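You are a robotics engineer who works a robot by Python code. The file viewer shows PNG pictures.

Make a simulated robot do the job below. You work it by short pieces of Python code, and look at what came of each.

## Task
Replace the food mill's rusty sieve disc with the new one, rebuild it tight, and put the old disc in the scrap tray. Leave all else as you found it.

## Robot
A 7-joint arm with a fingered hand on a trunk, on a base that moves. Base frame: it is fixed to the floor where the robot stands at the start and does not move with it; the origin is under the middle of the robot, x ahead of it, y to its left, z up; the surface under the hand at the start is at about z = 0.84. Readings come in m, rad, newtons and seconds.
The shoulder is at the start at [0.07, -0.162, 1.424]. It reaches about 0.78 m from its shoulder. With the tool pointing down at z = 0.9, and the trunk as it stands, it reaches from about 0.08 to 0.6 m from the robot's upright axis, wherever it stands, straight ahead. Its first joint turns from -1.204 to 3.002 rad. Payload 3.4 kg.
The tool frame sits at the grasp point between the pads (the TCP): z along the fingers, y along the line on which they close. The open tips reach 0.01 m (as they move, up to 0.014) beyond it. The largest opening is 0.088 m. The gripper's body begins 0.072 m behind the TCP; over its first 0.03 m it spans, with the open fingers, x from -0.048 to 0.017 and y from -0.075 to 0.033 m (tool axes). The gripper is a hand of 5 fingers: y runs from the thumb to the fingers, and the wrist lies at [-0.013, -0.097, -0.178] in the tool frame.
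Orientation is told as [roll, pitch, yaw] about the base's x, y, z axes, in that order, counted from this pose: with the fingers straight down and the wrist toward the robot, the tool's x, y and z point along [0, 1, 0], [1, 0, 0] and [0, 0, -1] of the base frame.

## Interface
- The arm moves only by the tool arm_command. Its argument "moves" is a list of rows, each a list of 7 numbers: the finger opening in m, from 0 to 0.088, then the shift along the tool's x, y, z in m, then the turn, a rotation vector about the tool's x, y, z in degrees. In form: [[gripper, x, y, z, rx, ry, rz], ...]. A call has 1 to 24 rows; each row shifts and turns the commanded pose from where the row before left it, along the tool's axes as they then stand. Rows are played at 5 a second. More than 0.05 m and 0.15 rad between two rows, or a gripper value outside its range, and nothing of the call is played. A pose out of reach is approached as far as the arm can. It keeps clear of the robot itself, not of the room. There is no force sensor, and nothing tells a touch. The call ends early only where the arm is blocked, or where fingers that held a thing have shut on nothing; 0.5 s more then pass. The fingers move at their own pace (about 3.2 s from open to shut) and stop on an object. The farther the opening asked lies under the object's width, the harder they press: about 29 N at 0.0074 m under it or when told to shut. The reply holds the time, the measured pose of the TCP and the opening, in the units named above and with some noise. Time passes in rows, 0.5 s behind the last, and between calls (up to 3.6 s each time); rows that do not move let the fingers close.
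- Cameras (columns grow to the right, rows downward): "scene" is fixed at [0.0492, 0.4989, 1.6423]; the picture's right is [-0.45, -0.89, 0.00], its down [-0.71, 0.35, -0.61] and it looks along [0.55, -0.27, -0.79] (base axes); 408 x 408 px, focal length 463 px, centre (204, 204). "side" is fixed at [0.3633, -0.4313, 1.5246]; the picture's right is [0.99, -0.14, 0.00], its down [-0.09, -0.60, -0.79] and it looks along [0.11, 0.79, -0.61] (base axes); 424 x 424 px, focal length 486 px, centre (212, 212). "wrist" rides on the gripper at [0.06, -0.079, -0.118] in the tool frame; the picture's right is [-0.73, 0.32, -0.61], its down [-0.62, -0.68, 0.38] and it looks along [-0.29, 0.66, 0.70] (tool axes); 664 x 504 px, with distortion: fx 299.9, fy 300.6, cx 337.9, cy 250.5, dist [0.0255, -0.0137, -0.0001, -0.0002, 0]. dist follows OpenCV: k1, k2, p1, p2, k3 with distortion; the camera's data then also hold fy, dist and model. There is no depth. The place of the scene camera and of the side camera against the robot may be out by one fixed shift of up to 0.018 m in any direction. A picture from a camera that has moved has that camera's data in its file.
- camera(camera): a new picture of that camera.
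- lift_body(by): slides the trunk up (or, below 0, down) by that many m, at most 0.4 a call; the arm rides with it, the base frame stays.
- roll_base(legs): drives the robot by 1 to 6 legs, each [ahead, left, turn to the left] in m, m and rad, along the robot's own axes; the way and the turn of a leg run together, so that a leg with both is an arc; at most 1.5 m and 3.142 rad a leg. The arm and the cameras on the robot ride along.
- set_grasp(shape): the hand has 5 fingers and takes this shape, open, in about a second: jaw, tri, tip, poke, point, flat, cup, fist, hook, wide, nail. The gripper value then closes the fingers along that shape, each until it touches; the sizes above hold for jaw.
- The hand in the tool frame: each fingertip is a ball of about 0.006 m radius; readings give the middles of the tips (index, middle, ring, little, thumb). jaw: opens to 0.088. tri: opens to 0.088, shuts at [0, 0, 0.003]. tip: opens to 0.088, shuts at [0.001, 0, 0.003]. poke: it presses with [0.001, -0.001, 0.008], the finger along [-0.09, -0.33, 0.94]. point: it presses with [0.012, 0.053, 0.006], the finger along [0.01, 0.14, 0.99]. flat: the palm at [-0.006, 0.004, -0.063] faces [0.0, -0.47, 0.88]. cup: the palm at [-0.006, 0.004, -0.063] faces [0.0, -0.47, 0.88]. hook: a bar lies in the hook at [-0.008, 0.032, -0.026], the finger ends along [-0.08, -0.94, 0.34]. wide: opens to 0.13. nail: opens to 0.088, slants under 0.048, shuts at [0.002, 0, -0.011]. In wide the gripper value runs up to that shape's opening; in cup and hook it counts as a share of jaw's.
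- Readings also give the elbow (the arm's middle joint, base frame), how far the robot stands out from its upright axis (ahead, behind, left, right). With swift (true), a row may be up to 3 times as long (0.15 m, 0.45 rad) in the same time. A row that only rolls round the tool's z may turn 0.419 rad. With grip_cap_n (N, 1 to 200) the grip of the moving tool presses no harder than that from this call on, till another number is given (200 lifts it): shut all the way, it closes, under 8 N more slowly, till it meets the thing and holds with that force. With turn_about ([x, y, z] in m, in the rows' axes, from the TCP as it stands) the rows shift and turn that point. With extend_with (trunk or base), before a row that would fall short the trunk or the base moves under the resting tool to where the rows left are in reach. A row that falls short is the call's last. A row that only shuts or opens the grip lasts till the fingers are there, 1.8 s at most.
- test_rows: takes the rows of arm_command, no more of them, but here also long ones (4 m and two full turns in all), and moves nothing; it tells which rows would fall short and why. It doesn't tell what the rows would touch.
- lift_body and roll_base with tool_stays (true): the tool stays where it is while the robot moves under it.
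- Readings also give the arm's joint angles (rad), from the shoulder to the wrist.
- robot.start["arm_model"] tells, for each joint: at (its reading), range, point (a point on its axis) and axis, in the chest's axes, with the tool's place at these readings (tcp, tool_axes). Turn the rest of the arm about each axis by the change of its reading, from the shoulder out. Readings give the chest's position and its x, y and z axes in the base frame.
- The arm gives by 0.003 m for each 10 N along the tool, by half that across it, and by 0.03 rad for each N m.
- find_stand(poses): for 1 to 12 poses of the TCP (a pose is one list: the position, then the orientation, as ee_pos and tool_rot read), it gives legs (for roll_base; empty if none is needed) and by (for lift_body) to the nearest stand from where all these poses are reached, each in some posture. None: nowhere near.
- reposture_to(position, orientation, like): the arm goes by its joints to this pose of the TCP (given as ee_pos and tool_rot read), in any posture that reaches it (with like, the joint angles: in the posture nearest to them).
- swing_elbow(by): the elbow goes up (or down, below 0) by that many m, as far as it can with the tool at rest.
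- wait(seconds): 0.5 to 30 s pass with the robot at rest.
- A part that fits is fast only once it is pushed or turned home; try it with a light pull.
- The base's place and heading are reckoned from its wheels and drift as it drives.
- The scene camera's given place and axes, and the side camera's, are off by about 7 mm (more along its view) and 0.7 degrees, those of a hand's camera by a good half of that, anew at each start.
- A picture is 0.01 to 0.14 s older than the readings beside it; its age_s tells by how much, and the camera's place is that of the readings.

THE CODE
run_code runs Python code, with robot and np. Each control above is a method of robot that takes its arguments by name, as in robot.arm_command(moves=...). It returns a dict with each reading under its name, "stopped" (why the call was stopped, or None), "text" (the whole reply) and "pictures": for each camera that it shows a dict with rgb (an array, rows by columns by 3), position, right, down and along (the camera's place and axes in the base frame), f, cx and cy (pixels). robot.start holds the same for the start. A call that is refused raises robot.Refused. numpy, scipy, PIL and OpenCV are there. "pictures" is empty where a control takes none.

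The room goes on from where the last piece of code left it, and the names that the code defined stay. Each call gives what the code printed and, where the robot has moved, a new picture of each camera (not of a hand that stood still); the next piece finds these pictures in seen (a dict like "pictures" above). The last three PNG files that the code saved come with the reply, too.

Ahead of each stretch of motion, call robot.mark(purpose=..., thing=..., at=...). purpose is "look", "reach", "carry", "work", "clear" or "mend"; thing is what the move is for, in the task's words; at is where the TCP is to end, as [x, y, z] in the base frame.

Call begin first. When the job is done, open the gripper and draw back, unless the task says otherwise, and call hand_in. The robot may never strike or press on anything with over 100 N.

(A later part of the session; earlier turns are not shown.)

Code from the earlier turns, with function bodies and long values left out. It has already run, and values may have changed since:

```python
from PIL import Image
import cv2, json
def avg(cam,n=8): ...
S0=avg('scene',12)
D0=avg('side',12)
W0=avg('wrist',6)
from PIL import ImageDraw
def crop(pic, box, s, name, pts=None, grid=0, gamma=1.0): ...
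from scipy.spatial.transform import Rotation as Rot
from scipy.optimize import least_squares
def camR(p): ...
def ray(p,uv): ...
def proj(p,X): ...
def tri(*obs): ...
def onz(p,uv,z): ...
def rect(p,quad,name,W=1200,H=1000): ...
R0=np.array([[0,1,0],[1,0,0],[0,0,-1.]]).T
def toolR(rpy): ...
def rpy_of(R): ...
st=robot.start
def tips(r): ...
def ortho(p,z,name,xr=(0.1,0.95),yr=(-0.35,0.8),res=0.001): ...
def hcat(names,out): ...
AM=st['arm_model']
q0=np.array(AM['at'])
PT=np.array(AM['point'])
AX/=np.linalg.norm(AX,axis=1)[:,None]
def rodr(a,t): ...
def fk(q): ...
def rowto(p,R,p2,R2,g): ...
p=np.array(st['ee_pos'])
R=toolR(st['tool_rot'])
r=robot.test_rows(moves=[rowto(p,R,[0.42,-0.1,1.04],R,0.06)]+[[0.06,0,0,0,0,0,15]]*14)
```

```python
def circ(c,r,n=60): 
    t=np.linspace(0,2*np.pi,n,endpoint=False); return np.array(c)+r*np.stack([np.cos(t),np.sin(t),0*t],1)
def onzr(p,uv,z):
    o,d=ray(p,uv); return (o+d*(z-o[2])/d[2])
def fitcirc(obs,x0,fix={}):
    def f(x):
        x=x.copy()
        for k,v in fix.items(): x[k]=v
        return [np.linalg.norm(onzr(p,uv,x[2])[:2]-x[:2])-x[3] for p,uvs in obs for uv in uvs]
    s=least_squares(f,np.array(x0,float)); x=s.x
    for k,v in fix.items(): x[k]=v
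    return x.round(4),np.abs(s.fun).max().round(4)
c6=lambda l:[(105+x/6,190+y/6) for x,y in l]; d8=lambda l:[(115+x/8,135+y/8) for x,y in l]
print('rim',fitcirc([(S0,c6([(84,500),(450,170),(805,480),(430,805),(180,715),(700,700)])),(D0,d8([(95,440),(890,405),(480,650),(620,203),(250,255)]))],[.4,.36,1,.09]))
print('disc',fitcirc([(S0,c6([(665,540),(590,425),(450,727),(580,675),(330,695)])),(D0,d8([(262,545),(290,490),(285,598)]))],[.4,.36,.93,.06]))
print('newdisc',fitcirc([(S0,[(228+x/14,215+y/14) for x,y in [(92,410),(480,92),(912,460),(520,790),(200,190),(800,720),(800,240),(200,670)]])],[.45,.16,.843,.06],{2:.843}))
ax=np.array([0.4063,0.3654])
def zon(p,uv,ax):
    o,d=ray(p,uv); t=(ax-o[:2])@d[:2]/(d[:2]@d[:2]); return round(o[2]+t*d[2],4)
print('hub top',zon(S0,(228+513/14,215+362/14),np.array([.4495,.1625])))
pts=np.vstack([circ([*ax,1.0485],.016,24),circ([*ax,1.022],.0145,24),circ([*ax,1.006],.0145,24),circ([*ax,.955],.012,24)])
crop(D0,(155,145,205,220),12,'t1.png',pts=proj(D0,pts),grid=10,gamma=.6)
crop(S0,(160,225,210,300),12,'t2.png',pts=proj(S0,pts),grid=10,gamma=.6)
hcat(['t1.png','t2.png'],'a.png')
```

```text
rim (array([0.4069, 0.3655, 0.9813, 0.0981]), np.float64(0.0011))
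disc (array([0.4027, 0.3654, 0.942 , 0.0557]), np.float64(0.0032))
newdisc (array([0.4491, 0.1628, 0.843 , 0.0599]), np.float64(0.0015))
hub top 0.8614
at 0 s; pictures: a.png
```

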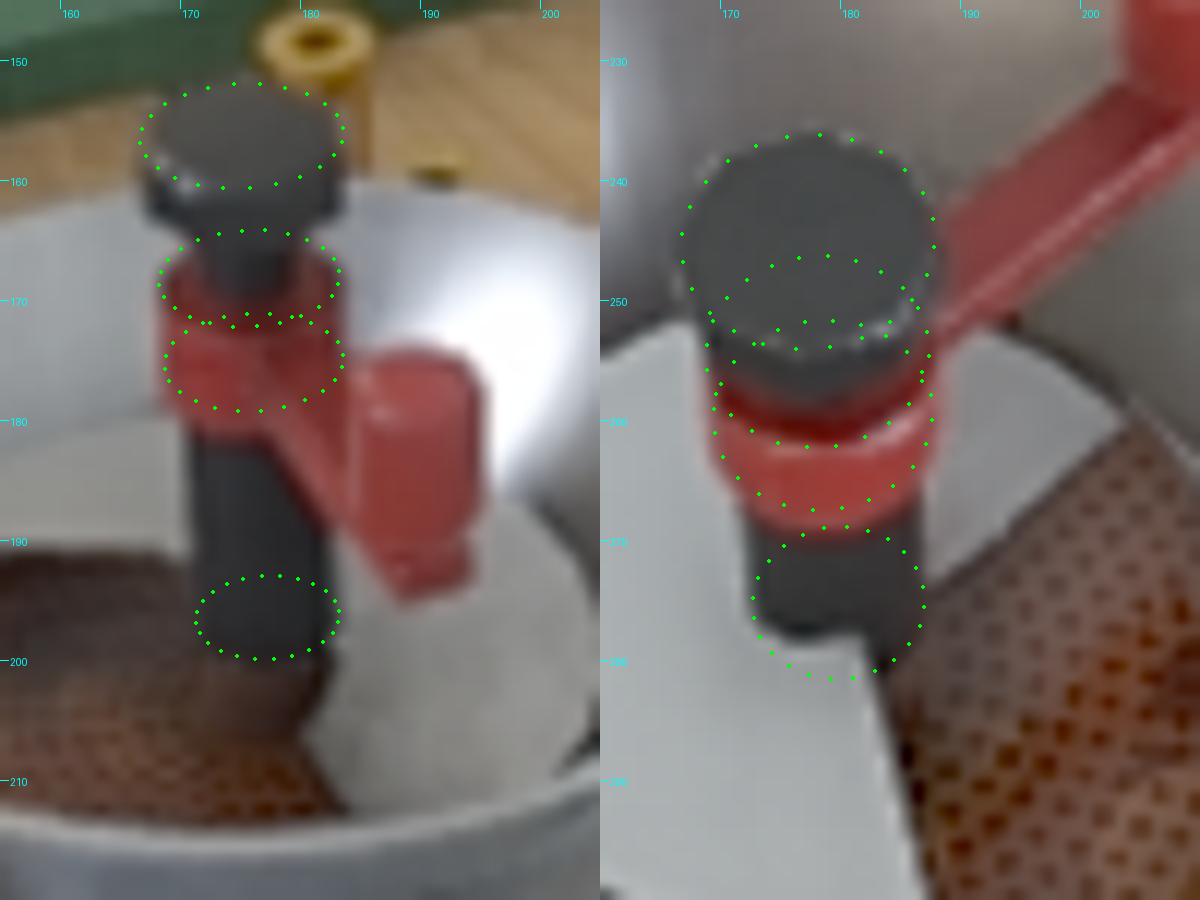

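```python
def Rz(a): return Rot.from_euler('z',a,degrees=True).as_matrix()
def TR(yaw,tilt=0,pitch=0): return Rz(yaw)@R0@Rot.from_euler('y',tilt,degrees=True).as_matrix()@Rot.from_euler('x',pitch,degrees=True).as_matrix()
def teststand(b,poses,dz=0):
    p=np.array(st['ee_pos']);R=toolR(st['tool_rot']);rows=[]
    Rb=Rz(np.degrees(b[2]))
    for X,RR in poses:
        X2=Rb.T@(np.array(X)-[b[0],b[1],dz]);R2=Rb.T@RR
        rows.append(rowto(p,R,X2,R2,.05));p,R=X2,R2
    return robot.test_rows(moves=rows)['text'].split('\n')[0]
M=np.array([.418,.375,1.045])
for b in [(-0.024,0.229,0.35),(-0.045,0.29,0.33)]:
  for dz in (0,-0.08):
    print(b,dz)
    print(' ccw',teststand(b,[(M,TR(y)) for y in range(20,261,20)],dz))
    print(' cw',teststand(b,[(M,TR(y)) for y in range(20,-81,-10)],dz))
    print(' disc',teststand(b,[((.418,.375,1.1),TR(20,25)),((.418,.375,.948),TR(20,25)),((.418,.375,1.1),TR(20,25)),((.65,.22,.95),TR(20,25)),((.65,.22,.86),TR(20,25)),((.461,.171,.85),TR(20,25))],dz))
    print(' park',teststand(b,[((.43,.07,.86),TR(20)),((.52,.08,.86),TR(20)),((.48,-.07,.87),TR(0)),((.59,.43,.86),TR(20))],dz))
print(TR(0,25))
```

```text
(-0.024, 0.229, 0.35) 0
 ccw would fall short: row 10, 11, 12, 13 (row 10: joint 3, 6 at its end (1 is at the shoulder); short by 0.002 m and 0.052 rad; no clear posture reaches the last pose from here; it does with the base 0.1 m ahead and 0.0 to the left; it does with the tool turned by [0.227, -0.14, 0.0] rad about the base axes; with extend_with the robot looks for a place from which the rows are in reach)
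 cw every row is in reach
 disc would fall short: row 4, 5, 6 (row 4: the arm is stretched; short by 0.011 m and 0.0 rad; another posture of the arm reaches the last pose; with extend_with the robot looks for a place from which the rows are in reach)
 park would fall short: row 4 (row 4: the arm is stretched; short by 0.102 m and 0.07 rad; the last pose is in reach with the trunk moved by -0.2 m; with extend_with the robot looks for a place from which the rows are in reach)
(-0.024, 0.229, 0.35) -0.08
 ccw would fall short: row 10, 11, 12, 13 (row 10: joint 3, 6 at its end (1 is at the shoulder); short by 0.002 m and 0.052 rad; no clear posture reaches the last pose from here; it does with the base 0.1 m ahead and 0.0 to the left; it does with the tool turned by [0.227, -0.14, 0.0] rad about the base axes; with extend_with the robot looks for a place from which the rows are in reach)
 cw every row is in reach
 disc would fall short: row 5 (row 5: the arm is stretched; short by 0.03 m and 0.0 rad; another posture of the arm reaches the last pose; with extend_with the robot looks for a place from which the rows are in reach)
 park would fall short: row 4 (row 4: the arm is stretched; short by 0.012 m and 0.0 rad; the last pose is in reach with the trunk moved by -0.15 m; with extend_with the robot looks for a place from which the rows are in reach)
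(-0.045, 0.29, 0.33) 0
 ccw would fall short: row 11, 12, 13 (row 11: joint 3, 6 at its end (1 is at the shoulder); short by 0.002 m and 0.244 rad; another posture of the arm reaches the last pose; with extend_with the robot looks for a place from which the rows are in reach)
 cw every row is in reach
 disc would fall short: row 4, 5, 6 (row 4: the arm is stretched; short by 0.035 m and 0.0 rad; another posture of the arm reaches the last pose; with extend_with the robot looks for a place from which the rows are in reach)
 park would fall short: row 4 (row 4: the arm is stretched; short by 0.093 m and 0.07 rad; the last pose is in reach with the trunk moved by -0.2 m; with extend_with the robot looks for a place from which the rows are in reach)
(-0.045, 0.29, 0.33) -0.08
 ccw would fall short: row 11, 12, 13 (row 11: joint 3, 6 at its end (1 is at the shoulder); short by 0.002 m and 0.349 rad; another posture of the arm reaches the last pose; with extend_with the robot looks for a place from which the rows are in reach)
 cw every row is in reach
 disc would fall short: row 5, 6 (row 5: the arm is stretched; short by 0.078 m and 0.0 rad; another posture of the arm reaches the last pose; with extend_with the robot looks for a place from which the rows are in reach)
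 park every row is in reach
[[ 0.          1.          0.        ]
 [ 0.90630779  0.          0.42261826]
 [ 0.42261826  0.         -0.90630779]]
at 0 s; pictures: scene, wrist, side
```

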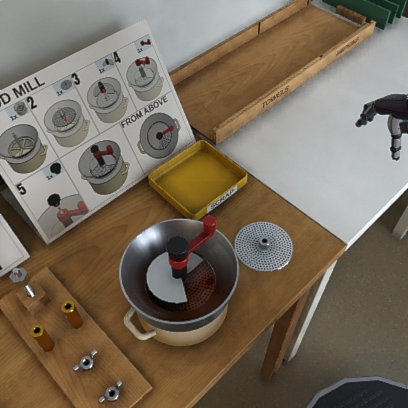

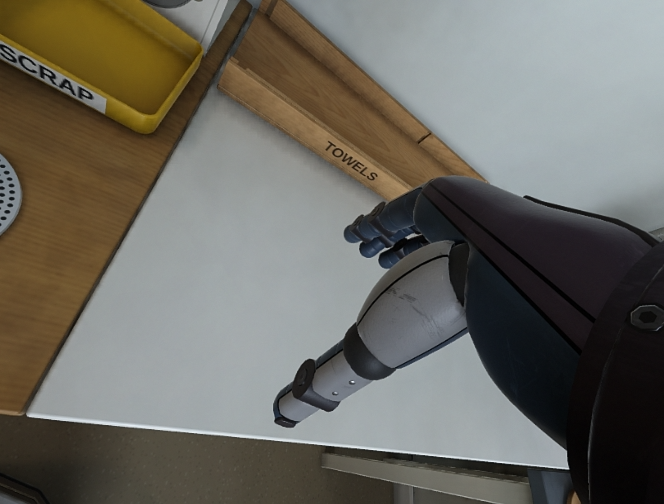

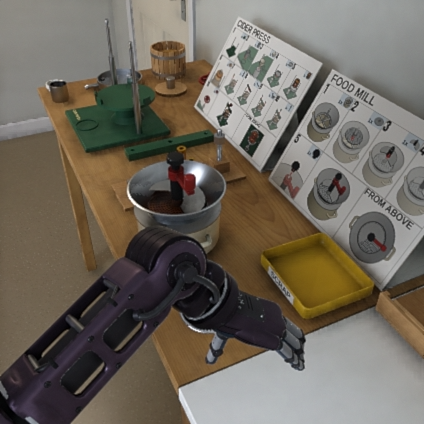

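```python
from scipy.spatial.transform import Slerp
G={'p':np.array([0.4768,-0.066,1.0245]),'R':R0.copy(),'g':0.088,'r':st}
LOG=[]
def show(r):
    G['r']=r; LOG.append({k:v for k,v in r.items() if k!='pictures'})
    dR=np.degrees(Rot.from_matrix(toolR(r['tool_rot'])@G['R'].T).as_rotvec())
    print('t',r['time'],'pos',r['ee_pos'],'rpy',np.degrees(r['tool_rot']).round(1),'w',r['width'],'err mm',((np.array(r['ee_pos'])-G['p'])*1000).round(1),'deg',dR.round(1),'stop',r['stopped'])
    if r['stopped'] or 'short' in r['text']: print(r['text'])
def sync(r=None):
    r=r or G['r']; G['p']=np.array(r['ee_pos']);G['R']=toolR(r['tool_rot'])
def plan(wps,step=0.03,ang=7.5,roll=15):
    p,R,g=G['p'].copy(),G['R'].copy(),G['g']; out=[]
    for w in wps:
        p2=p if w[0] is None else np.array(w[0],float); R2=R if len(w)<2 or w[1] is None else w[1]; g2=g if len(w)<3 or w[2] is None else w[2]
        s=w[3] if len(w)>3 else step
        rv=np.degrees(Rot.from_matrix(R.T@R2).as_rotvec())
        a=roll if (np.linalg.norm(rv[:2])<1e-4 and np.linalg.norm(p2-p)<1e-7) else ang
        n=max(1,int(np.ceil(np.linalg.norm(p2-p)/s-1e-6)),int(np.ceil(np.linalg.norm(rv)/a-1e-6)))
        pa,Ra=p,R
        for i in range(1,n+1):
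            pb=p+(p2-p)*i/n;Rb=R@Rot.from_rotvec(np.radians(rv)*i/n).as_matrix()
            row=[float(round(v,7)) for v in rowto(pa,Ra,pb,Rb,g2)]
            out.append((row,pb,Rb));pa,Ra=pb,Rb
        p,R,g=p2,R2,g2
    return out
def go(wps,step=0.03,ang=7.5,roll=15,**kw):
    pl=plan(wps,step,ang,roll)
    for i in range(0,len(pl),24):
        ch=pl[i:i+24]
        r=robot.arm_command(moves=[c[0] for c in ch],**kw)
        G['p'],G['R'],G['g']=ch[-1][1].copy(),ch[-1][2].copy(),ch[-1][0][0]
        show(r)
        if r['stopped'] or 'short' in r['text']: break
    return r
def test(wps):
    pl=plan(wps,0.1,25,25); print(robot.test_rows(moves=[c[0] for c in pl])['text'].split('\n')[0])
SN={}
def snap(name,n=5,cams=('scene','side','wrist')):
    d={c:avg(c,n) for c in cams}; d['r']=G['r'];d['p']=G['p'].copy();d['R']=G['R'].copy();SN[name]=d;return d
SN['start']={'scene':S0,'side':D0,'wrist':W0,'r':st,'p':G['p'].copy(),'R':G['R'].copy()}
robot.mark(purpose='reach',thing="food mill's knob",at=[0.418,0.375,1.045])
r=robot.set_grasp(shape='tri');show(r);print(r['text'])
r=go([((0.464,-0.040,1.115),TR(-23),0.06)]);print(r['text'])
```

```text
t 0.9 pos [0.4771, -0.0661, 1.0243] rpy [0.1 0.1 0. ] w 0.0861 err mm [ 0.3 -0.1 -0.2] deg [ 0.1  0.1 -0. ] stop None
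time: 0.9
ee_pos: [0.4771, -0.0661, 1.0243]
tool_rot: [0.002, 0.002, 0.0]
width: 0.0861
shape: tri
fingertips: [[0.0065, 0.0493, 0.0023], [-0.0069, 0.0495, 0.0029], [-0.0206, -0.0076, -0.0436], [-0.0312, -0.0061, -0.0465], [0.0003, -0.0509, 0.001]]
joint angles: [0.271, 0.267, -0.585, 1.852, 0.002, -1.395, 0.637]
elbow: [0.1748, -0.2277, 1.1392]
trunk travel left (down, up): [-0.91, 0.03]
robot x, y, heading: [0.001, -0.0041, -0.005]
stands out: [0.541, 0.261, 0.261, 0.296]
chest position: [0.0002, -0.0026, 1.4242]
chest axes: [[1.0, 0.0, -0.0004], [0.0, 1.0, 0.0011], [0.0004, -0.0011, 1.0]]
t 5.0 pos [0.4639, -0.0399, 1.113] rpy [ -0.2   0.1 -22.8] w 0.0594 err mm [-0.1  0.1 -2. ] deg [-0.2  0.2  0.2] stop None
time: 5.0
ee_pos: [0.4639, -0.0399, 1.113]
tool_rot: [-0.004, 0.002, -0.398]
width: 0.0594
shape: tri
fingertips: [[0.007, 0.0364, 0.0039], [-0.0071, 0.0358, 0.0034], [-0.0208, -0.0054, -0.0461], [-0.0311, -0.0065, -0.0523], [0.0003, -0.0361, 0.0024]]
joint angles: [1.772, 0.218, -2.325, 1.995, 0.904, -1.281, 2.421]
elbow: [0.3733, -0.2089, 1.4649]
joints allow a turn about the tool's z of: [1.396, -1.396]
trunk travel left (down, up): [-0.91, 0.03]
robot x, y, heading: [0.001, -0.0041, -0.005]
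stands out: [0.519, 0.261, 0.261, 0.276]
chest position: [0.0005, -0.0003, 1.4241]
chest axes: [[1.0, 0.0, -0.0009], [0.0, 1.0, 0.0009], [0.0009, -0.0009, 1.0]]
at 5 s; pictures: scene, wrist, side
```

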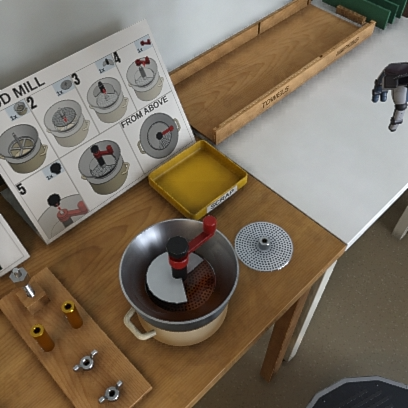

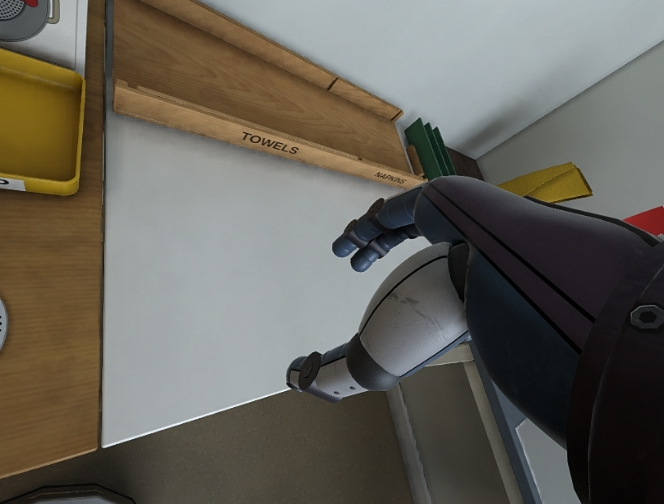

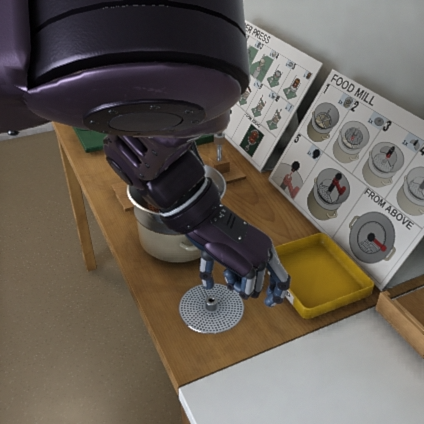

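```python
snap('pre')
th=0.405; V=np.array([[np.sin(th),-(1-np.cos(th))],[1-np.cos(th),np.sin(th)]])/th
al=np.linalg.solve(V,np.array([-0.026,0.233]))
r=robot.roll_base(legs=[[float(al[0]),float(al[1]),th]]);print(r['text']);G['r']=r;sync()
d=snap('above')
for c in ('scene','side'): print(d[c]['position'],d[c]['along'])
```

```text
time: 7.2
ee_pos: [0.4139, 0.3801, 1.1144]
tool_rot: [-0.003, 0.003, 0.02]
width: 0.0594
shape: tri
fingertips: [[0.007, 0.0364, 0.0039], [-0.0071, 0.0358, 0.0034], [-0.0208, -0.0054, -0.0461], [-0.0311, -0.0065, -0.0523], [0.0003, -0.0361, 0.0024]]
joint angles: [1.772, 0.216, -2.323, 1.995, 0.904, -1.281, 2.419]
elbow: [0.4016, 0.1889, 1.4662]
trunk travel left (down, up): [-0.911, 0.029]
robot x, y, heading: [-0.0241, 0.2242, 0.416]
stands out: [0.519, 0.261, 0.261, 0.274]
chest position: [-0.0244, 0.2276, 1.4248]
chest axes: [[0.914, 0.4057, -0.001], [-0.4057, 0.914, -0.0003], [0.0008, 0.0007, 1.0]]
[0.0493 0.4988 1.6423] [ 0.546  -0.2732 -0.792 ]
[ 0.3634 -0.4314  1.5246] [ 0.112   0.7858 -0.6083]
at 7 s; pictures: scene, wrist, side
```

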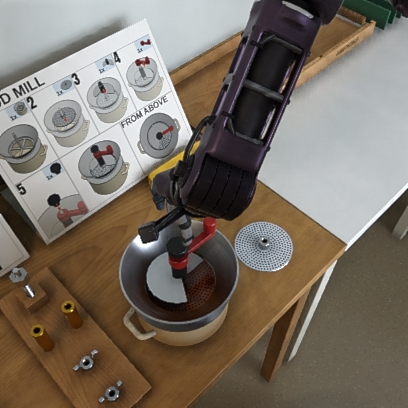

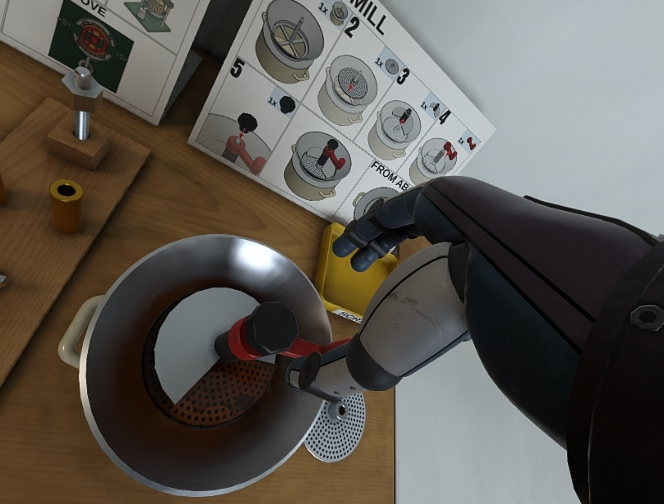

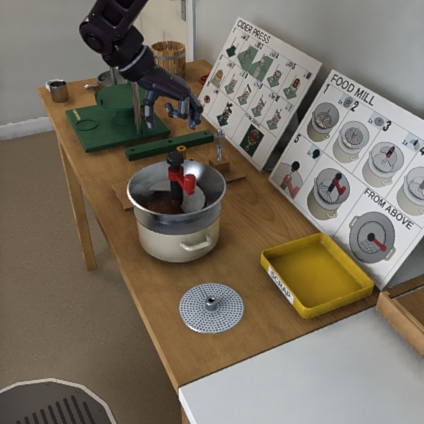

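```python
d=SN['above']
crop(d['wrist'],(200,210,400,410),6,'a.png',pts=proj(d['wrist'],tips(d['r'])),grid=10,gamma=.55)
crop(d['side'],(135,85,215,200),10,'b.png',pts=proj(d['side'],tips(d['r'])),grid=10,gamma=.7)
crop(d['wrist'],(300,380,375,470),10,'t1.png',grid=10,gamma=.7)
crop(d['side'],(175,275,250,340),12,'t2.png',grid=10,gamma=.8)
hcat(['t1.png','t2.png'],'c.png')
for k,v in SN.items():
    Rr=toolR(v['r']['tool_rot']); print(k,(Rr.T@(v['wrist']['position']-v['r']['ee_pos'])).round(4),Rot.from_matrix(Rr.T@camR(v['wrist'])).as_rotvec().round(4))
a=[robot.camera(camera='wrist') for i in range(3)]
print(a[0]['text'],a[0].keys()); print([x['pictures']['wrist']['position'] for x in a])
```

```text
start [ 0.06   -0.0792 -0.1186] [-0.687   0.7989  2.3751]
pre [ 0.0596 -0.078  -0.1206] [-0.6831  0.7931  2.3781]
above [ 0.0604 -0.0795 -0.1173] [-0.691   0.7969  2.3742]
taken dict_keys(['stopped', 'text', 'taken', 'pictures'])
[array([0.3336, 0.4393, 1.2318]), array([0.3336, 0.4393, 1.2318]), array([0.3336, 0.4393, 1.2318])]
at 7 s; pictures: a.png, b.png, c.png
```

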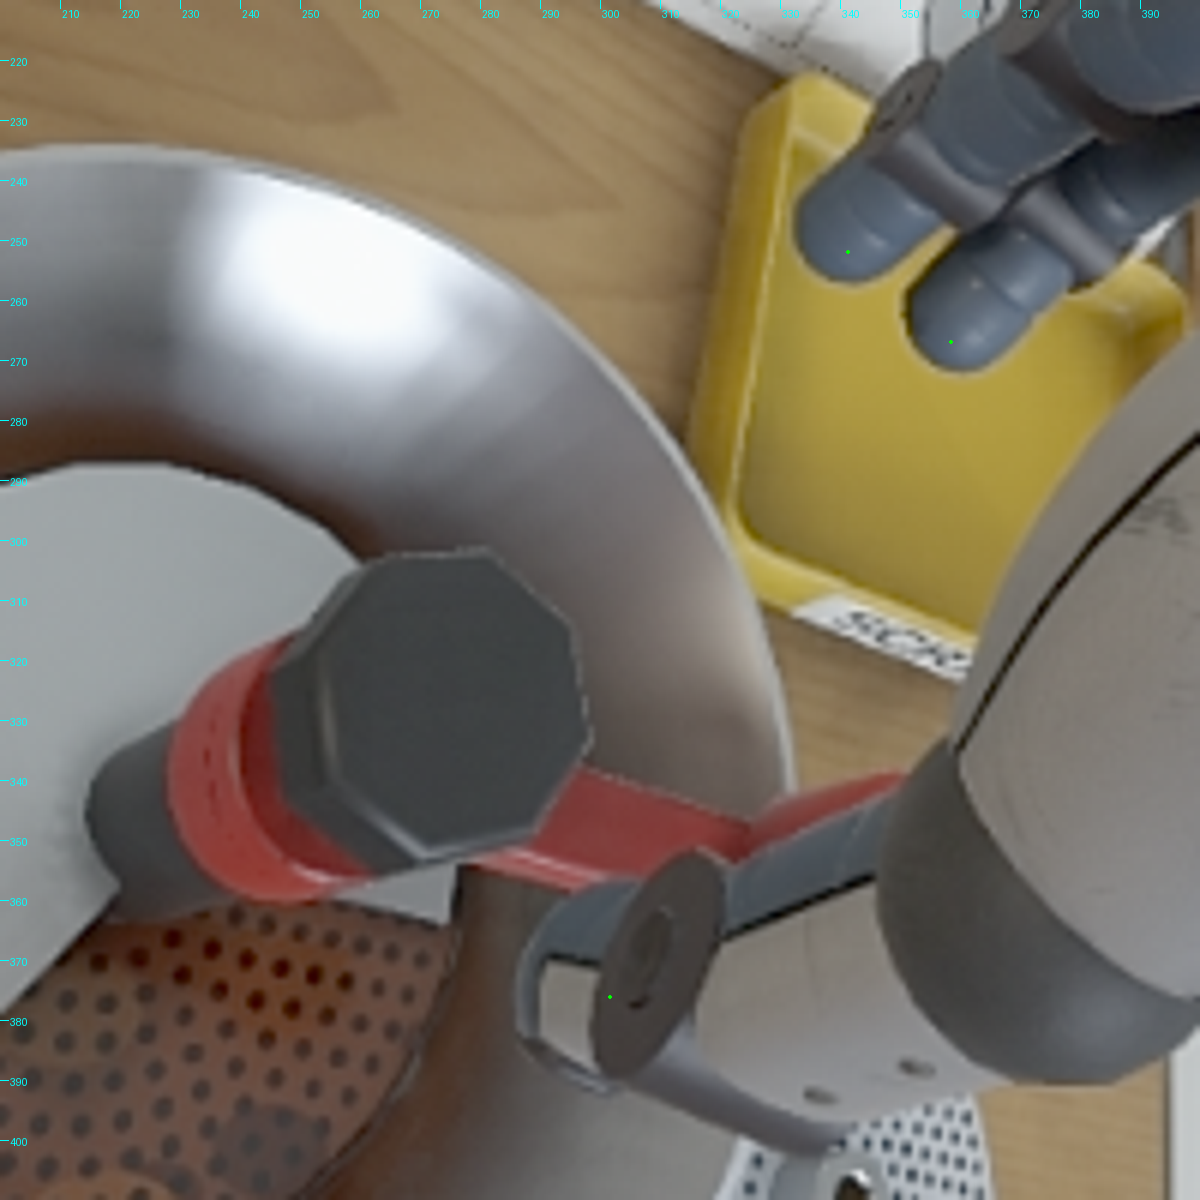

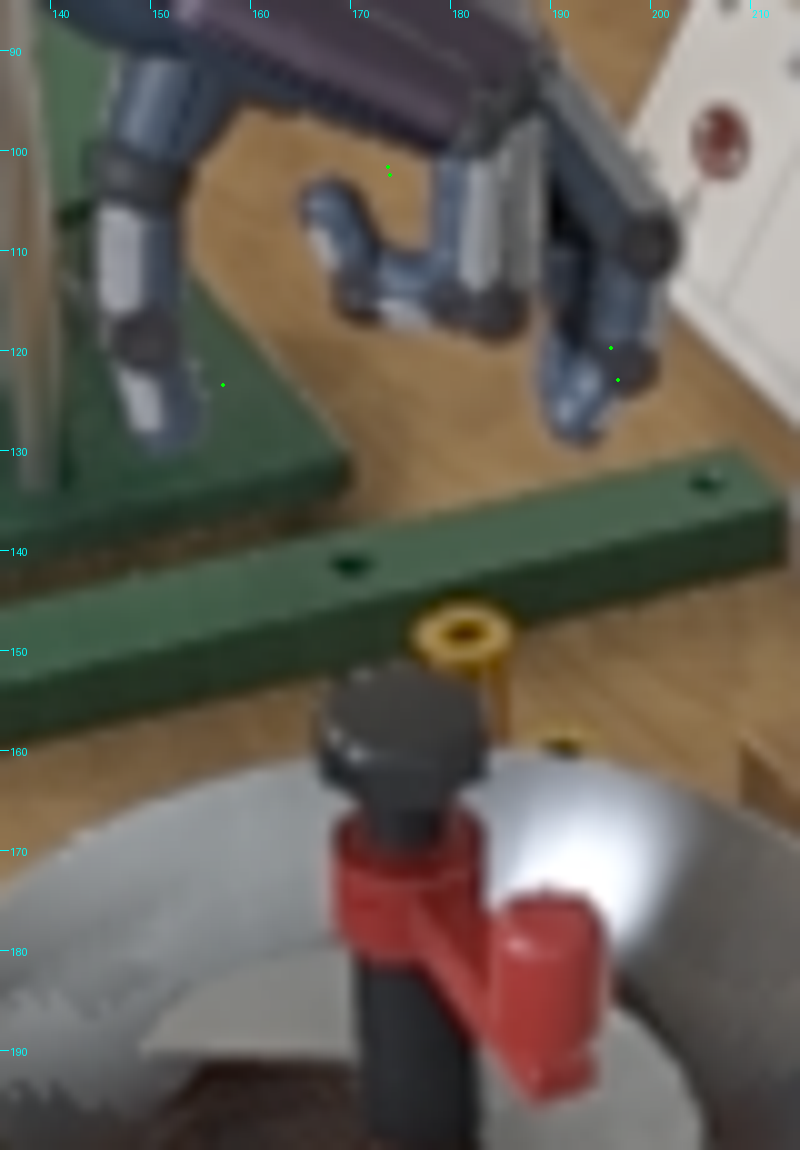

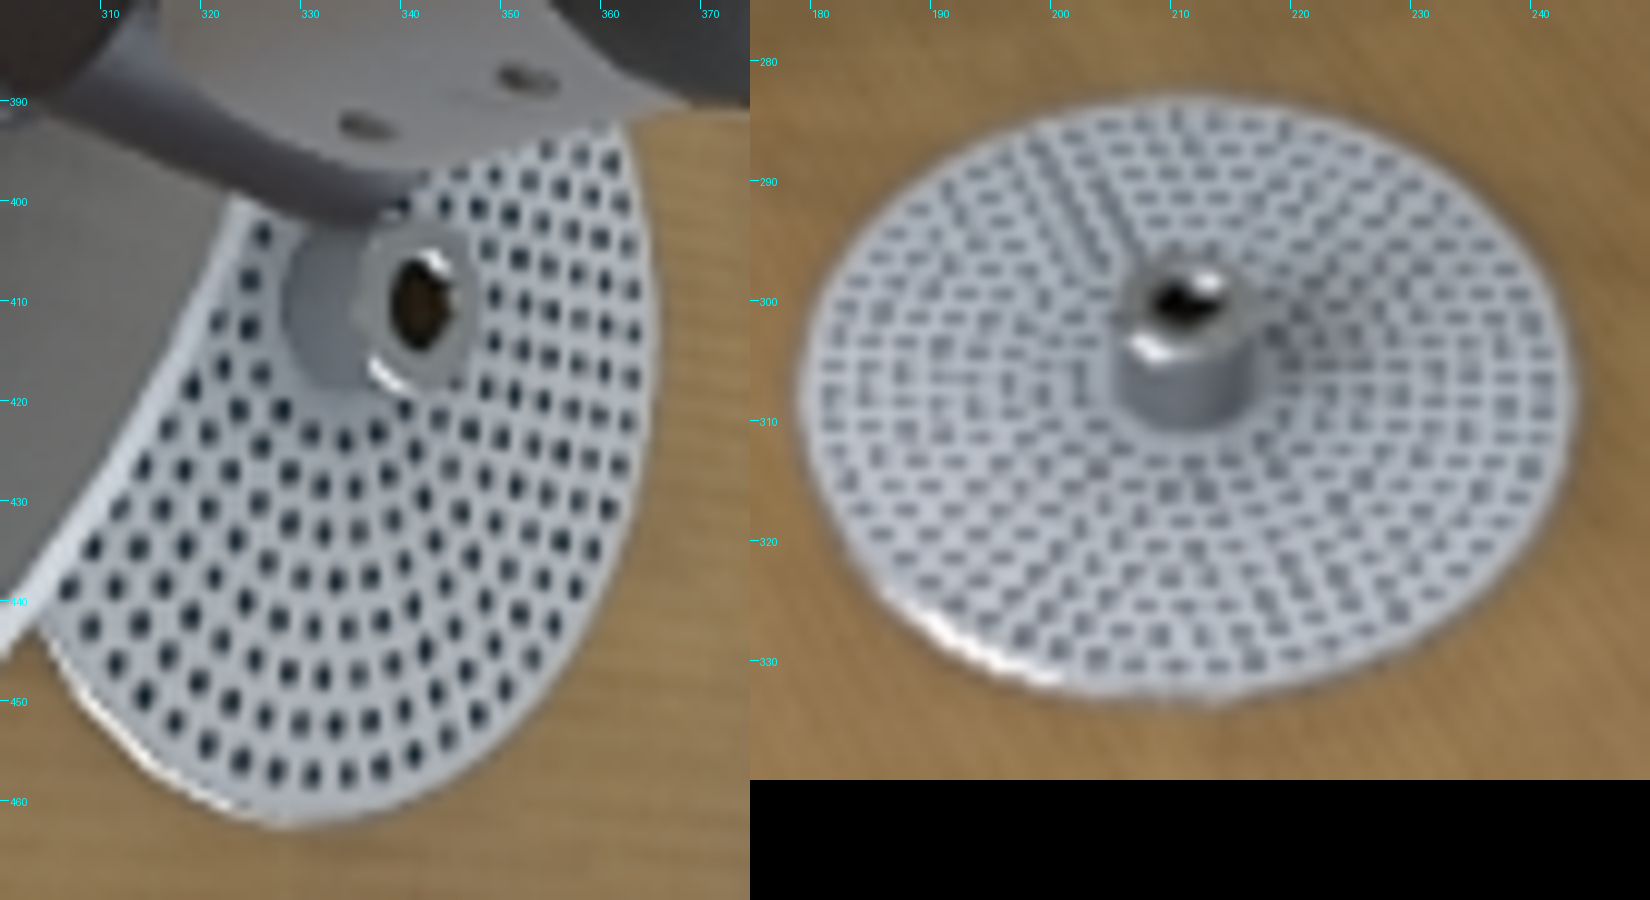

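```python
from scipy.ndimage import map_coordinates, gaussian_filter
CT=np.array([0.060,-0.079,-0.1184]); RCT=toolR(st['tool_rot']).T@camR(st['pictures']['wrist'])
def tcp_of(w):
    R=camR(w)@RCT.T; return np.array(w['position'])-R@CT,R
CAL={'scene':np.array([.008,.009,0,0,0,0.]),'side':np.array([.008,.009,0,0,0,0.]),'wrist':np.zeros(6)}
def cam(sn,c,cal=None):
    cal=cal or CAL; p=dict(SN[sn][c]); x=cal[c]
    if c=='wrist':
        t,R=tcp_of(p); p['position']=t+R@(CT+x[:3]); Rc=R@Rot.from_rotvec(x[3:]).as_matrix()@RCT
    else:
        b=SN['start'][c]; p['position']=b['position']+x[:3]; Rc=Rot.from_rotvec(x[3:]).as_matrix()@camR(b)
    p['right'],p['down'],p['along']=Rc.T; return p
def edgefind(p,X,Xout,w=3,thr=6):
    uv=proj(p,X); n=proj(p,Xout)-uv
    tg=np.roll(uv,-1,0)-np.roll(uv,1,0); nn=np.stack([tg[:,1],-tg[:,0]],1); nn/=np.linalg.norm(nn,axis=1)[:,None]; nn*=np.sign((nn*n).sum(1))[:,None]
    s=np.arange(-w,w+.01,.1); out=[]; img=np.asarray(p['rgb'],float)
    for a,b in zip(uv,nn):
        q=a+s[:,None]*b-0.5
        if q.min()<1 or q[:,0].max()>img.shape[1]-2 or q[:,1].max()>img.shape[0]-2: continue
        v=np.stack([gaussian_filter(map_coordinates(img[...,k],[q[:,1],q[:,0]],order=1),5,order=1,mode='nearest') for k in range(3)],1)*10
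        g=np.linalg.norm(v,axis=1)
        pk=[i for i in range(1,len(s)-1) if g[i]>g[i-1] and g[i]>=g[i+1] and g[i]>max(thr,0.35*g.max())]
        if pk: out.append(a+s[pk[-1]]*b)
    return np.array(out)
octv=[(200+x/6,210+y/6) for x,y in [(372,560),(482,548),(568,623),(591,740),(533,832),(423,852),(333,781),(316,659)]]
w=cam('above','wrist'); O=np.array([onzr(w,u,1.0485) for u in octv]); print(O.mean(0),np.linalg.norm(O-O.mean(0),axis=1).round(4),np.degrees(np.arctan2(*(O-O.mean(0))[:,1::-1].T)).round(1))
kw=proj(w,O.mean(0))[0]; print(kw)
s_,d_=cam('above','scene'),cam('above','side')
print(tri((s_,(177.5,245.3)),(d_,(175.3,156.2)),(w,kw)))
print(tri((s_,(264.65,240.85)),(d_,(211.3,300.1)),(w,(341.9,410.2))))
crop(S0,(0,225,90,345),8,'t1.png',grid=10,gamma=.7);crop(d_,(170,120,290,190),8,'t2.png',grid=10,gamma=.7);hcat(['t1.png','t2.png'],'a.png')
crop(w,(40,55,210,215),6,'b.png',grid=10,gamma=.7)
```

```text
[0.41842968 0.3804403  1.0485    ] [0.0178 0.0175 0.0172 0.0177 0.0171 0.0168 0.0168 0.0167] [  66.8   20.6  -26.1  -72.1 -115.2 -161.5  155.   110.4]
[275.97956593 326.11587161]
(array([0.4161, 0.3771, 1.0472]), [0.0034, 0.0014, 0.0041])
(array([0.4588, 0.1744, 0.8615]), [0.0032, 0.0037, 0.0058])
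at 7 s; pictures: a.png, b.png
```

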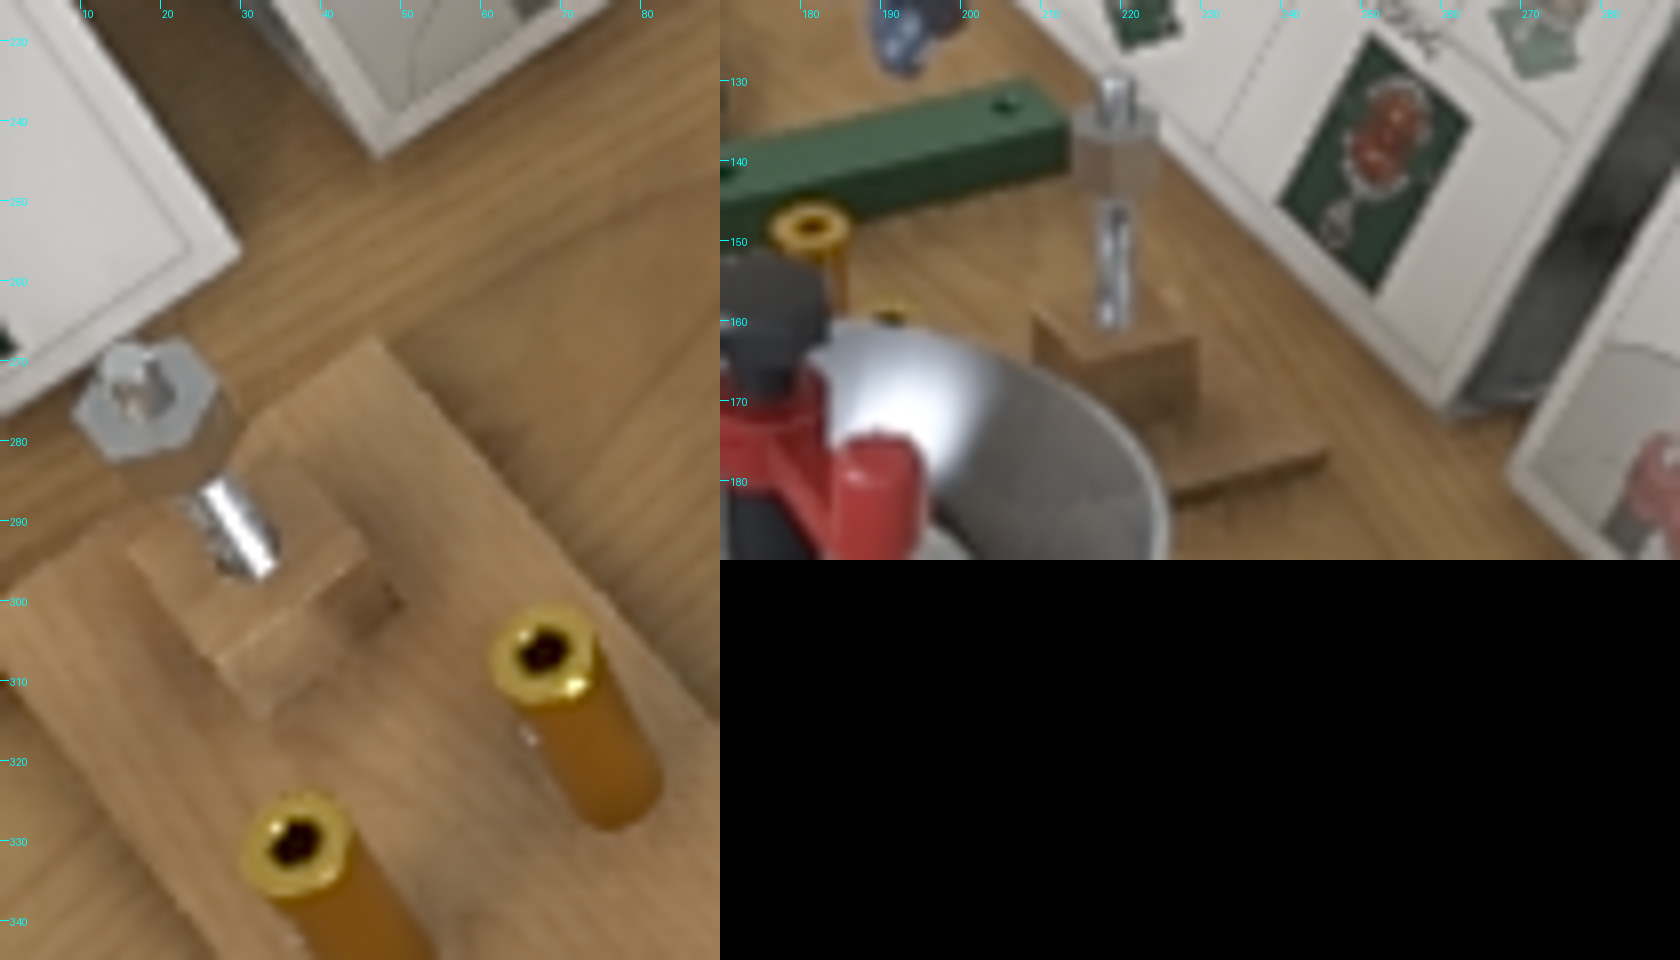

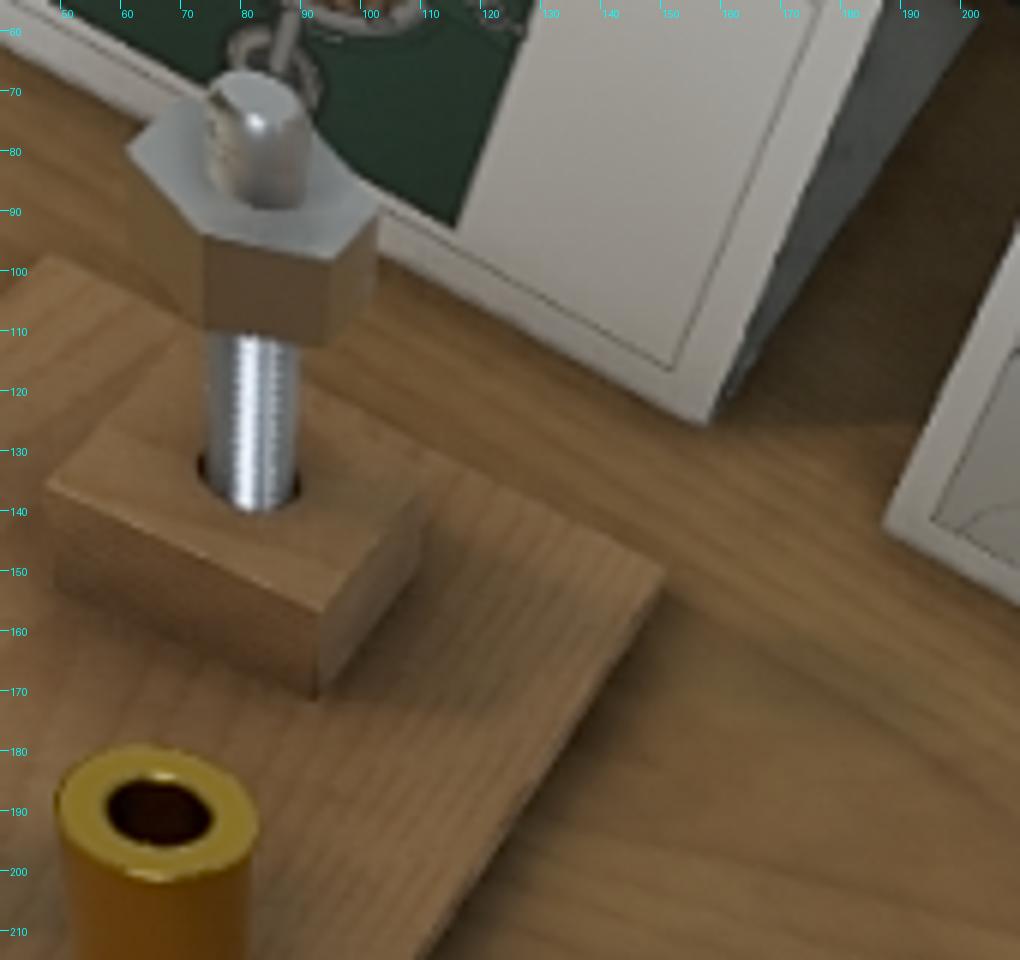

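```python
PTS={'knob':[('start','scene',(177.5,245.3)),('start','side',(175.3,156.2)),('above','wrist',tuple(kw))],
'hole':[('start','scene',(264.65,240.85)),('above','side',(211.3,300.1)),('above','wrist',(341.9,410.2))],
'sl1':[('start','scene',(67.8,306.4)),('above','side',(191.3,159.9)),('above','wrist',(66.4,190.2))],
'sl2':[('start','scene',(37,330.3)),('above','side',(181.4,148.3))],
'card1':[('start','scene',(30.3,256.4)),('above','side',(260.6,171.3)),('above','wrist',(157.6,125.8))],
'card2':[('start','scene',(47.4,244.5)),('above','side',(268,179.3)),('above','wrist',(187,142.8))],
'board':[('start','scene',(47,266.8)),('above','side',(245.8,176)),('above','wrist',(151,149.8))],
'green':[('above','side',(251.8,157.3)),('above','wrist',(116,93.3))]}
def tipw(sn,i):
    t,R=tcp_of(SN[sn]['wrist']); return t+R@np.array(SN[sn]['r']['fingertips'][i])
TIPS=[('above','side',4,(151.3,126),1.),('above','side',1,(192.3,126.3),.7),('above','side',3,(167.8,105.7),1),
('above','wrist',0,(341.6,247.7),.7),('above','wrist',1,(360.3,262.6),.7),('start','wrist',0,(353,233.7),.7),('start','wrist',1,(368,248.8),.7),('start','wrist',2,(387.3,260),.7)]
RIM=[]
def addrim(sn,c,c0,r0,w=4,n=72):
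    p=cam(sn,c); e=edgefind(p,circ(c0,r0,n),circ(c0,r0+.01,n),w); RIM.append((sn,c,e)); return e
def rays(p,uvs):
    uvs=np.array(uvs,float).reshape(-1,2)
    if 'dist' in p:
        K=np.array([[p['f'],0,p['cx']],[0,p['fy'],p['cy']],[0,0,1]]); xy=cv2.undistortPoints(uvs[:,None],K,np.array(p['dist']))[:,0]
    else: xy=(uvs-[p['cx'],p['cy']])/p['f']
    d=np.c_[xy,np.ones(len(xy))]@camR(p).T; return np.array(p['position']),d/np.linalg.norm(d,axis=1)[:,None]
def circres(p,uvs,c,r,tube=0):
    o,d=rays(p,uvs); t=(c[2]-o[2])/d[:,2]; X=o+d*t[:,None]; v=X-c; rr=np.linalg.norm(v,axis=1); u=v/rr[:,None]
    n=np.cross(np.cross([0,0,1],u),d); n/=np.linalg.norm(n,axis=1)[:,None]
    return ((rr-r)*np.abs((n*u).sum(1))-tube)/t*p['f']
RIMP=np.array([.416,.377,.981,.097,.001]); XP={}
def BA():
    global CAL,RIMP,XP
    names=list(PTS); X0=[tri(*[(cam(s,c),u) for s,c,u in PTS[n]])[0] for n in names]
    x0=np.r_[CAL['scene'],CAL['side'],CAL['wrist'],.008,.009,0,RIMP,np.ravel(X0)]
    def f(x,v=False):
        cal={'scene':x[:6],'side':x[6:12],'wrist':x[12:18]}; sh=x[18:21]; rp=x[21:26]; X=x[26:].reshape(-1,3); C={}
        def cc(s,c):
            if (s,c) not in C: C[s,c]=cam(s,c,cal)
            return C[s,c]
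        res=[(x[:3]-sh)/.005,(x[6:9]-sh)/.005,sh/.012,x[3:6]/.009,x[9:12]/.009,x[12:15]/.003,x[15:18]/.005,[(rp[4]-.001)/.0007]]
        for n,Xi in zip(names,X):
            e=[proj(cc(s,c),Xi)[0]-u for s,c,u in PTS[n]]; res+= [k/(.6 if o[1]=='wrist' else .35) for k,o in zip(e,PTS[n])]
            if n in('knob','post') and RIM: res.append((Xi[:2]-rp[:2])/.0003)
            if v: print(n,Xi.round(4),np.round(e,1).tolist())
        for s,c,i,u,sg in TIPS:
            e=proj(cc(s,c),tipw(s,i))[0]-u; res.append(e/sg)
            if v: print('tip',s,c,i,e.round(1))
        for s,c,e in RIM:
            q=circres(cc(s,c),e,rp[:3],rp[3],rp[4]); res.append(np.sign(q)*np.sqrt(np.log1p((q/.5)**2))*.5)
            if v: print('rim',s,c,len(q),np.median(np.abs(q)).round(2))
        return np.concatenate(res)
    s=least_squares(f,x0,x_scale=0.001); x=s.x; f(x,True)
    CAL={'scene':x[:6],'side':x[6:12],'wrist':x[12:18]}; RIMP=x[21:26]; XP=dict(zip(names,x[26:].reshape(-1,3)))
    sd=np.sqrt(np.diag(np.linalg.pinv(s.jac.T@s.jac)))
    print({k:v.round(4) for k,v in CAL.items()},'rim',RIMP.round(4),'sd',sd[21:29].round(4))
BA()
c0=np.r_[XP['knob'][:2],XP['knob'][2]-.0672]
for c in ('scene','side','wrist'): addrim('start' if c=='scene' else 'above',c,c0,.098,w=4 if c=='wrist' else 2.5)
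BA()
crop(cam('above','wrist'),(60,220,350,504),3,'a.png',pts=RIM[2][2],gamma=.7)
```

```text
knob [0.4166 0.3792 1.0459] [[-0.1, -0.0], [-0.1, 0.1], [0.0, -0.0]]
hole [0.4596 0.1771 0.8601] [[-0.0, 0.0], [0.1, -0.0], [-0.0, 0.2]]
sl1 [0.4637 0.5672 0.9195] [[0.2, 0.1], [-0.0, 0.1], [0.0, -0.3]]
sl2 [0.4452 0.6243 0.9198] [[0.0, 0.0], [0.0, -0.0]]
card1 [0.6456 0.6101 0.8447] [[-0.1, -0.2], [-0.2, 0.1], [-0.0, 0.1]]
card2 [0.657  0.5717 0.845 ] [[0.1, 0.1], [0.1, -0.0], [-0.1, -0.2]]
board [0.6024 0.5858 0.8506] [[-0.1, 0.1], [0.0, -0.1], [0.1, 0.3]]
green [0.6328 0.6624 0.8565] [[-0.0, 0.0], [0.0, -0.0]]
tip above side 4 [0.7 0.4]
tip above side 1 [-0.4 -0.1]
tip above side 3 [ 0.5 -0.9]
tip above wrist 0 [0.4 0.1]
tip above wrist 1 [-0.8  0.3]
tip start wrist 0 [0.3 0.2]
tip start wrist 1 [ 0.6 -0.5]
tip start wrist 2 [-0.6  0. ]
code12:51: RuntimeWarning: invalid value encountered in sqrt
  sd=np.sqrt(np.diag(np.linalg.pinv(s.jac.T@s.jac)))
{'scene': array([0.0084, 0.0115, 0.0009, 0.0028, 0.0002, 0.0036]), 'side': array([ 0.0132,  0.0129,  0.0018, -0.004 , -0.0044,  0.0065]), 'wrist': array([-0.0011, -0.001 ,  0.0025,  0.0022,  0.002 ,  0.0063])} rim [-1.00540e+00  1.29838e+01 -6.83030e+00 -9.26360e+00  1.00000e-03] sd [0.     0.        nan 0.     0.0007 0.0008 0.0006 0.0012]
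knob [0.4164 0.3792 1.0458] [[-0.1, -0.1], [-0.1, 0.2], [0.1, 0.0]]
hole [0.4589 0.1777 0.8606] [[-0.0, -0.0], [0.1, -0.0], [-0.1, 0.2]]
sl1 [0.463  0.567  0.9206] [[0.1, 0.1], [-0.1, 0.1], [0.1, -0.3]]
sl2 [0.4445 0.6239 0.921 ] [[-0.0, -0.0], [-0.0, 0.0]]
card1 [0.6443 0.6098 0.8461] [[-0.1, -0.2], [-0.2, 0.1], [-0.0, 0.2]]
card2 [0.6557 0.5715 0.8463] [[0.1, 0.1], [0.1, -0.1], [-0.1, -0.2]]
board [0.6013 0.5856 0.8519] [[-0.1, 0.1], [0.1, -0.1], [0.1, 0.4]]
green [0.6316 0.6619 0.858 ] [[-0.0, 0.0], [0.0, -0.0]]
tip above side 4 [0.7 0.5]
tip above side 1 [-0.3 -0.1]
tip above side 3 [ 0.5 -1.1]
tip above wrist 0 [0.5 0.1]
tip above wrist 1 [-0.8  0.3]
tip start wrist 0 [0.3 0.3]
tip start wrist 1 [ 0.6 -0.5]
tip start wrist 2 [-0.6 -0. ]
rim start scene 72 0.14
rim above side 70 0.18
rim above wrist 68 0.1
{'scene': array([0.0086, 0.0108, 0.0003, 0.0039, 0.0002, 0.0032]), 'side': array([ 0.0142,  0.0132, -0.0016, -0.0007, -0.0026,  0.0068]), 'wrist': array([-0.0009, -0.0013,  0.0021,  0.0027,  0.0025,  0.0068])} rim [4.165e-01 3.792e-01 9.782e-01 9.710e-02 9.000e-04] sd [0.0008 0.0006 0.0014 0.001  0.0006 0.0007 0.0006 0.0011]
at 7 s; pictures: a.png
```

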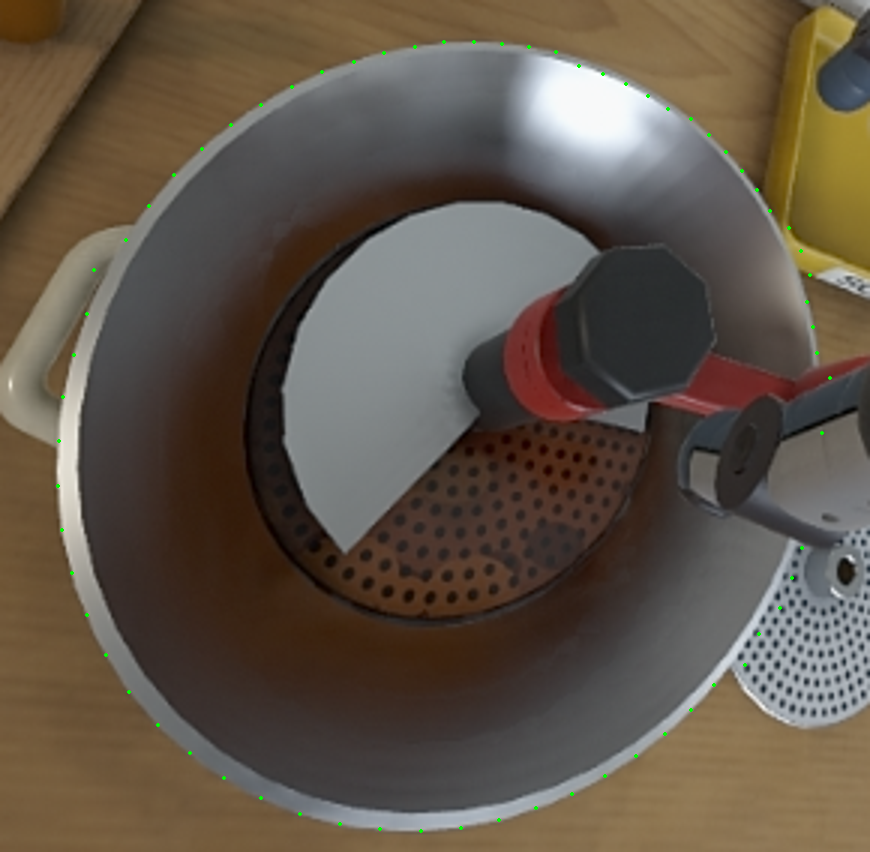

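```python
AXM=np.array([0.4165,0.3792])
def at(z,d=(0,0)): return np.array([AXM[0]+d[0],AXM[1]+d[1],z])
print(tcp_of(SN['above']['wrist'])[0],np.degrees(rpy_of(tcp_of(SN['above']['wrist'])[1])))
for y0 in (-2.8,-47.8):
    test([(at(1.044),TR(y0),.05)]+[(None,TR(y0+22.5*k)) for k in range(1,14)])
test([(at(1.044),TR(-2.8),.05)]+[(None,TR(-2.8-22.5*k)) for k in range(1,8)])
```

```text
[0.41334969 0.3800798  1.11351004] [-0.35956024  0.1954634   1.10113416]
would fall short: row 11, 12, 13 (row 11: joint 3, 6 at its end (1 is at the shoulder); short by 0.001 m and 0.332 rad; another posture of the arm reaches the last pose; with extend_with the robot looks for a place from which the rows are in reach)
would fall short: row 14, 15 (row 14: joint 3, 6 at its end (1 is at the shoulder); short by 0.001 m and 0.332 rad; no clear posture reaches the last pose from here; it does with the base 0.1 m ahead and 0.0 to the left; it does with the tool turned by [0.244, -0.105, 0.0] rad about the base axes; with extend_with the robot looks for a place from which the rows are in reach)
would fall short: row 5, 6, 7, 8 (row 5: joint 3, 6, 7 at its end (1 is at the shoulder); short by 0.002 m and 0.07 rad; another posture of the arm reaches the last pose; with extend_with the robot looks for a place from which the rows are in reach)
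at 7 s; pictures: scene, wrist, side
```

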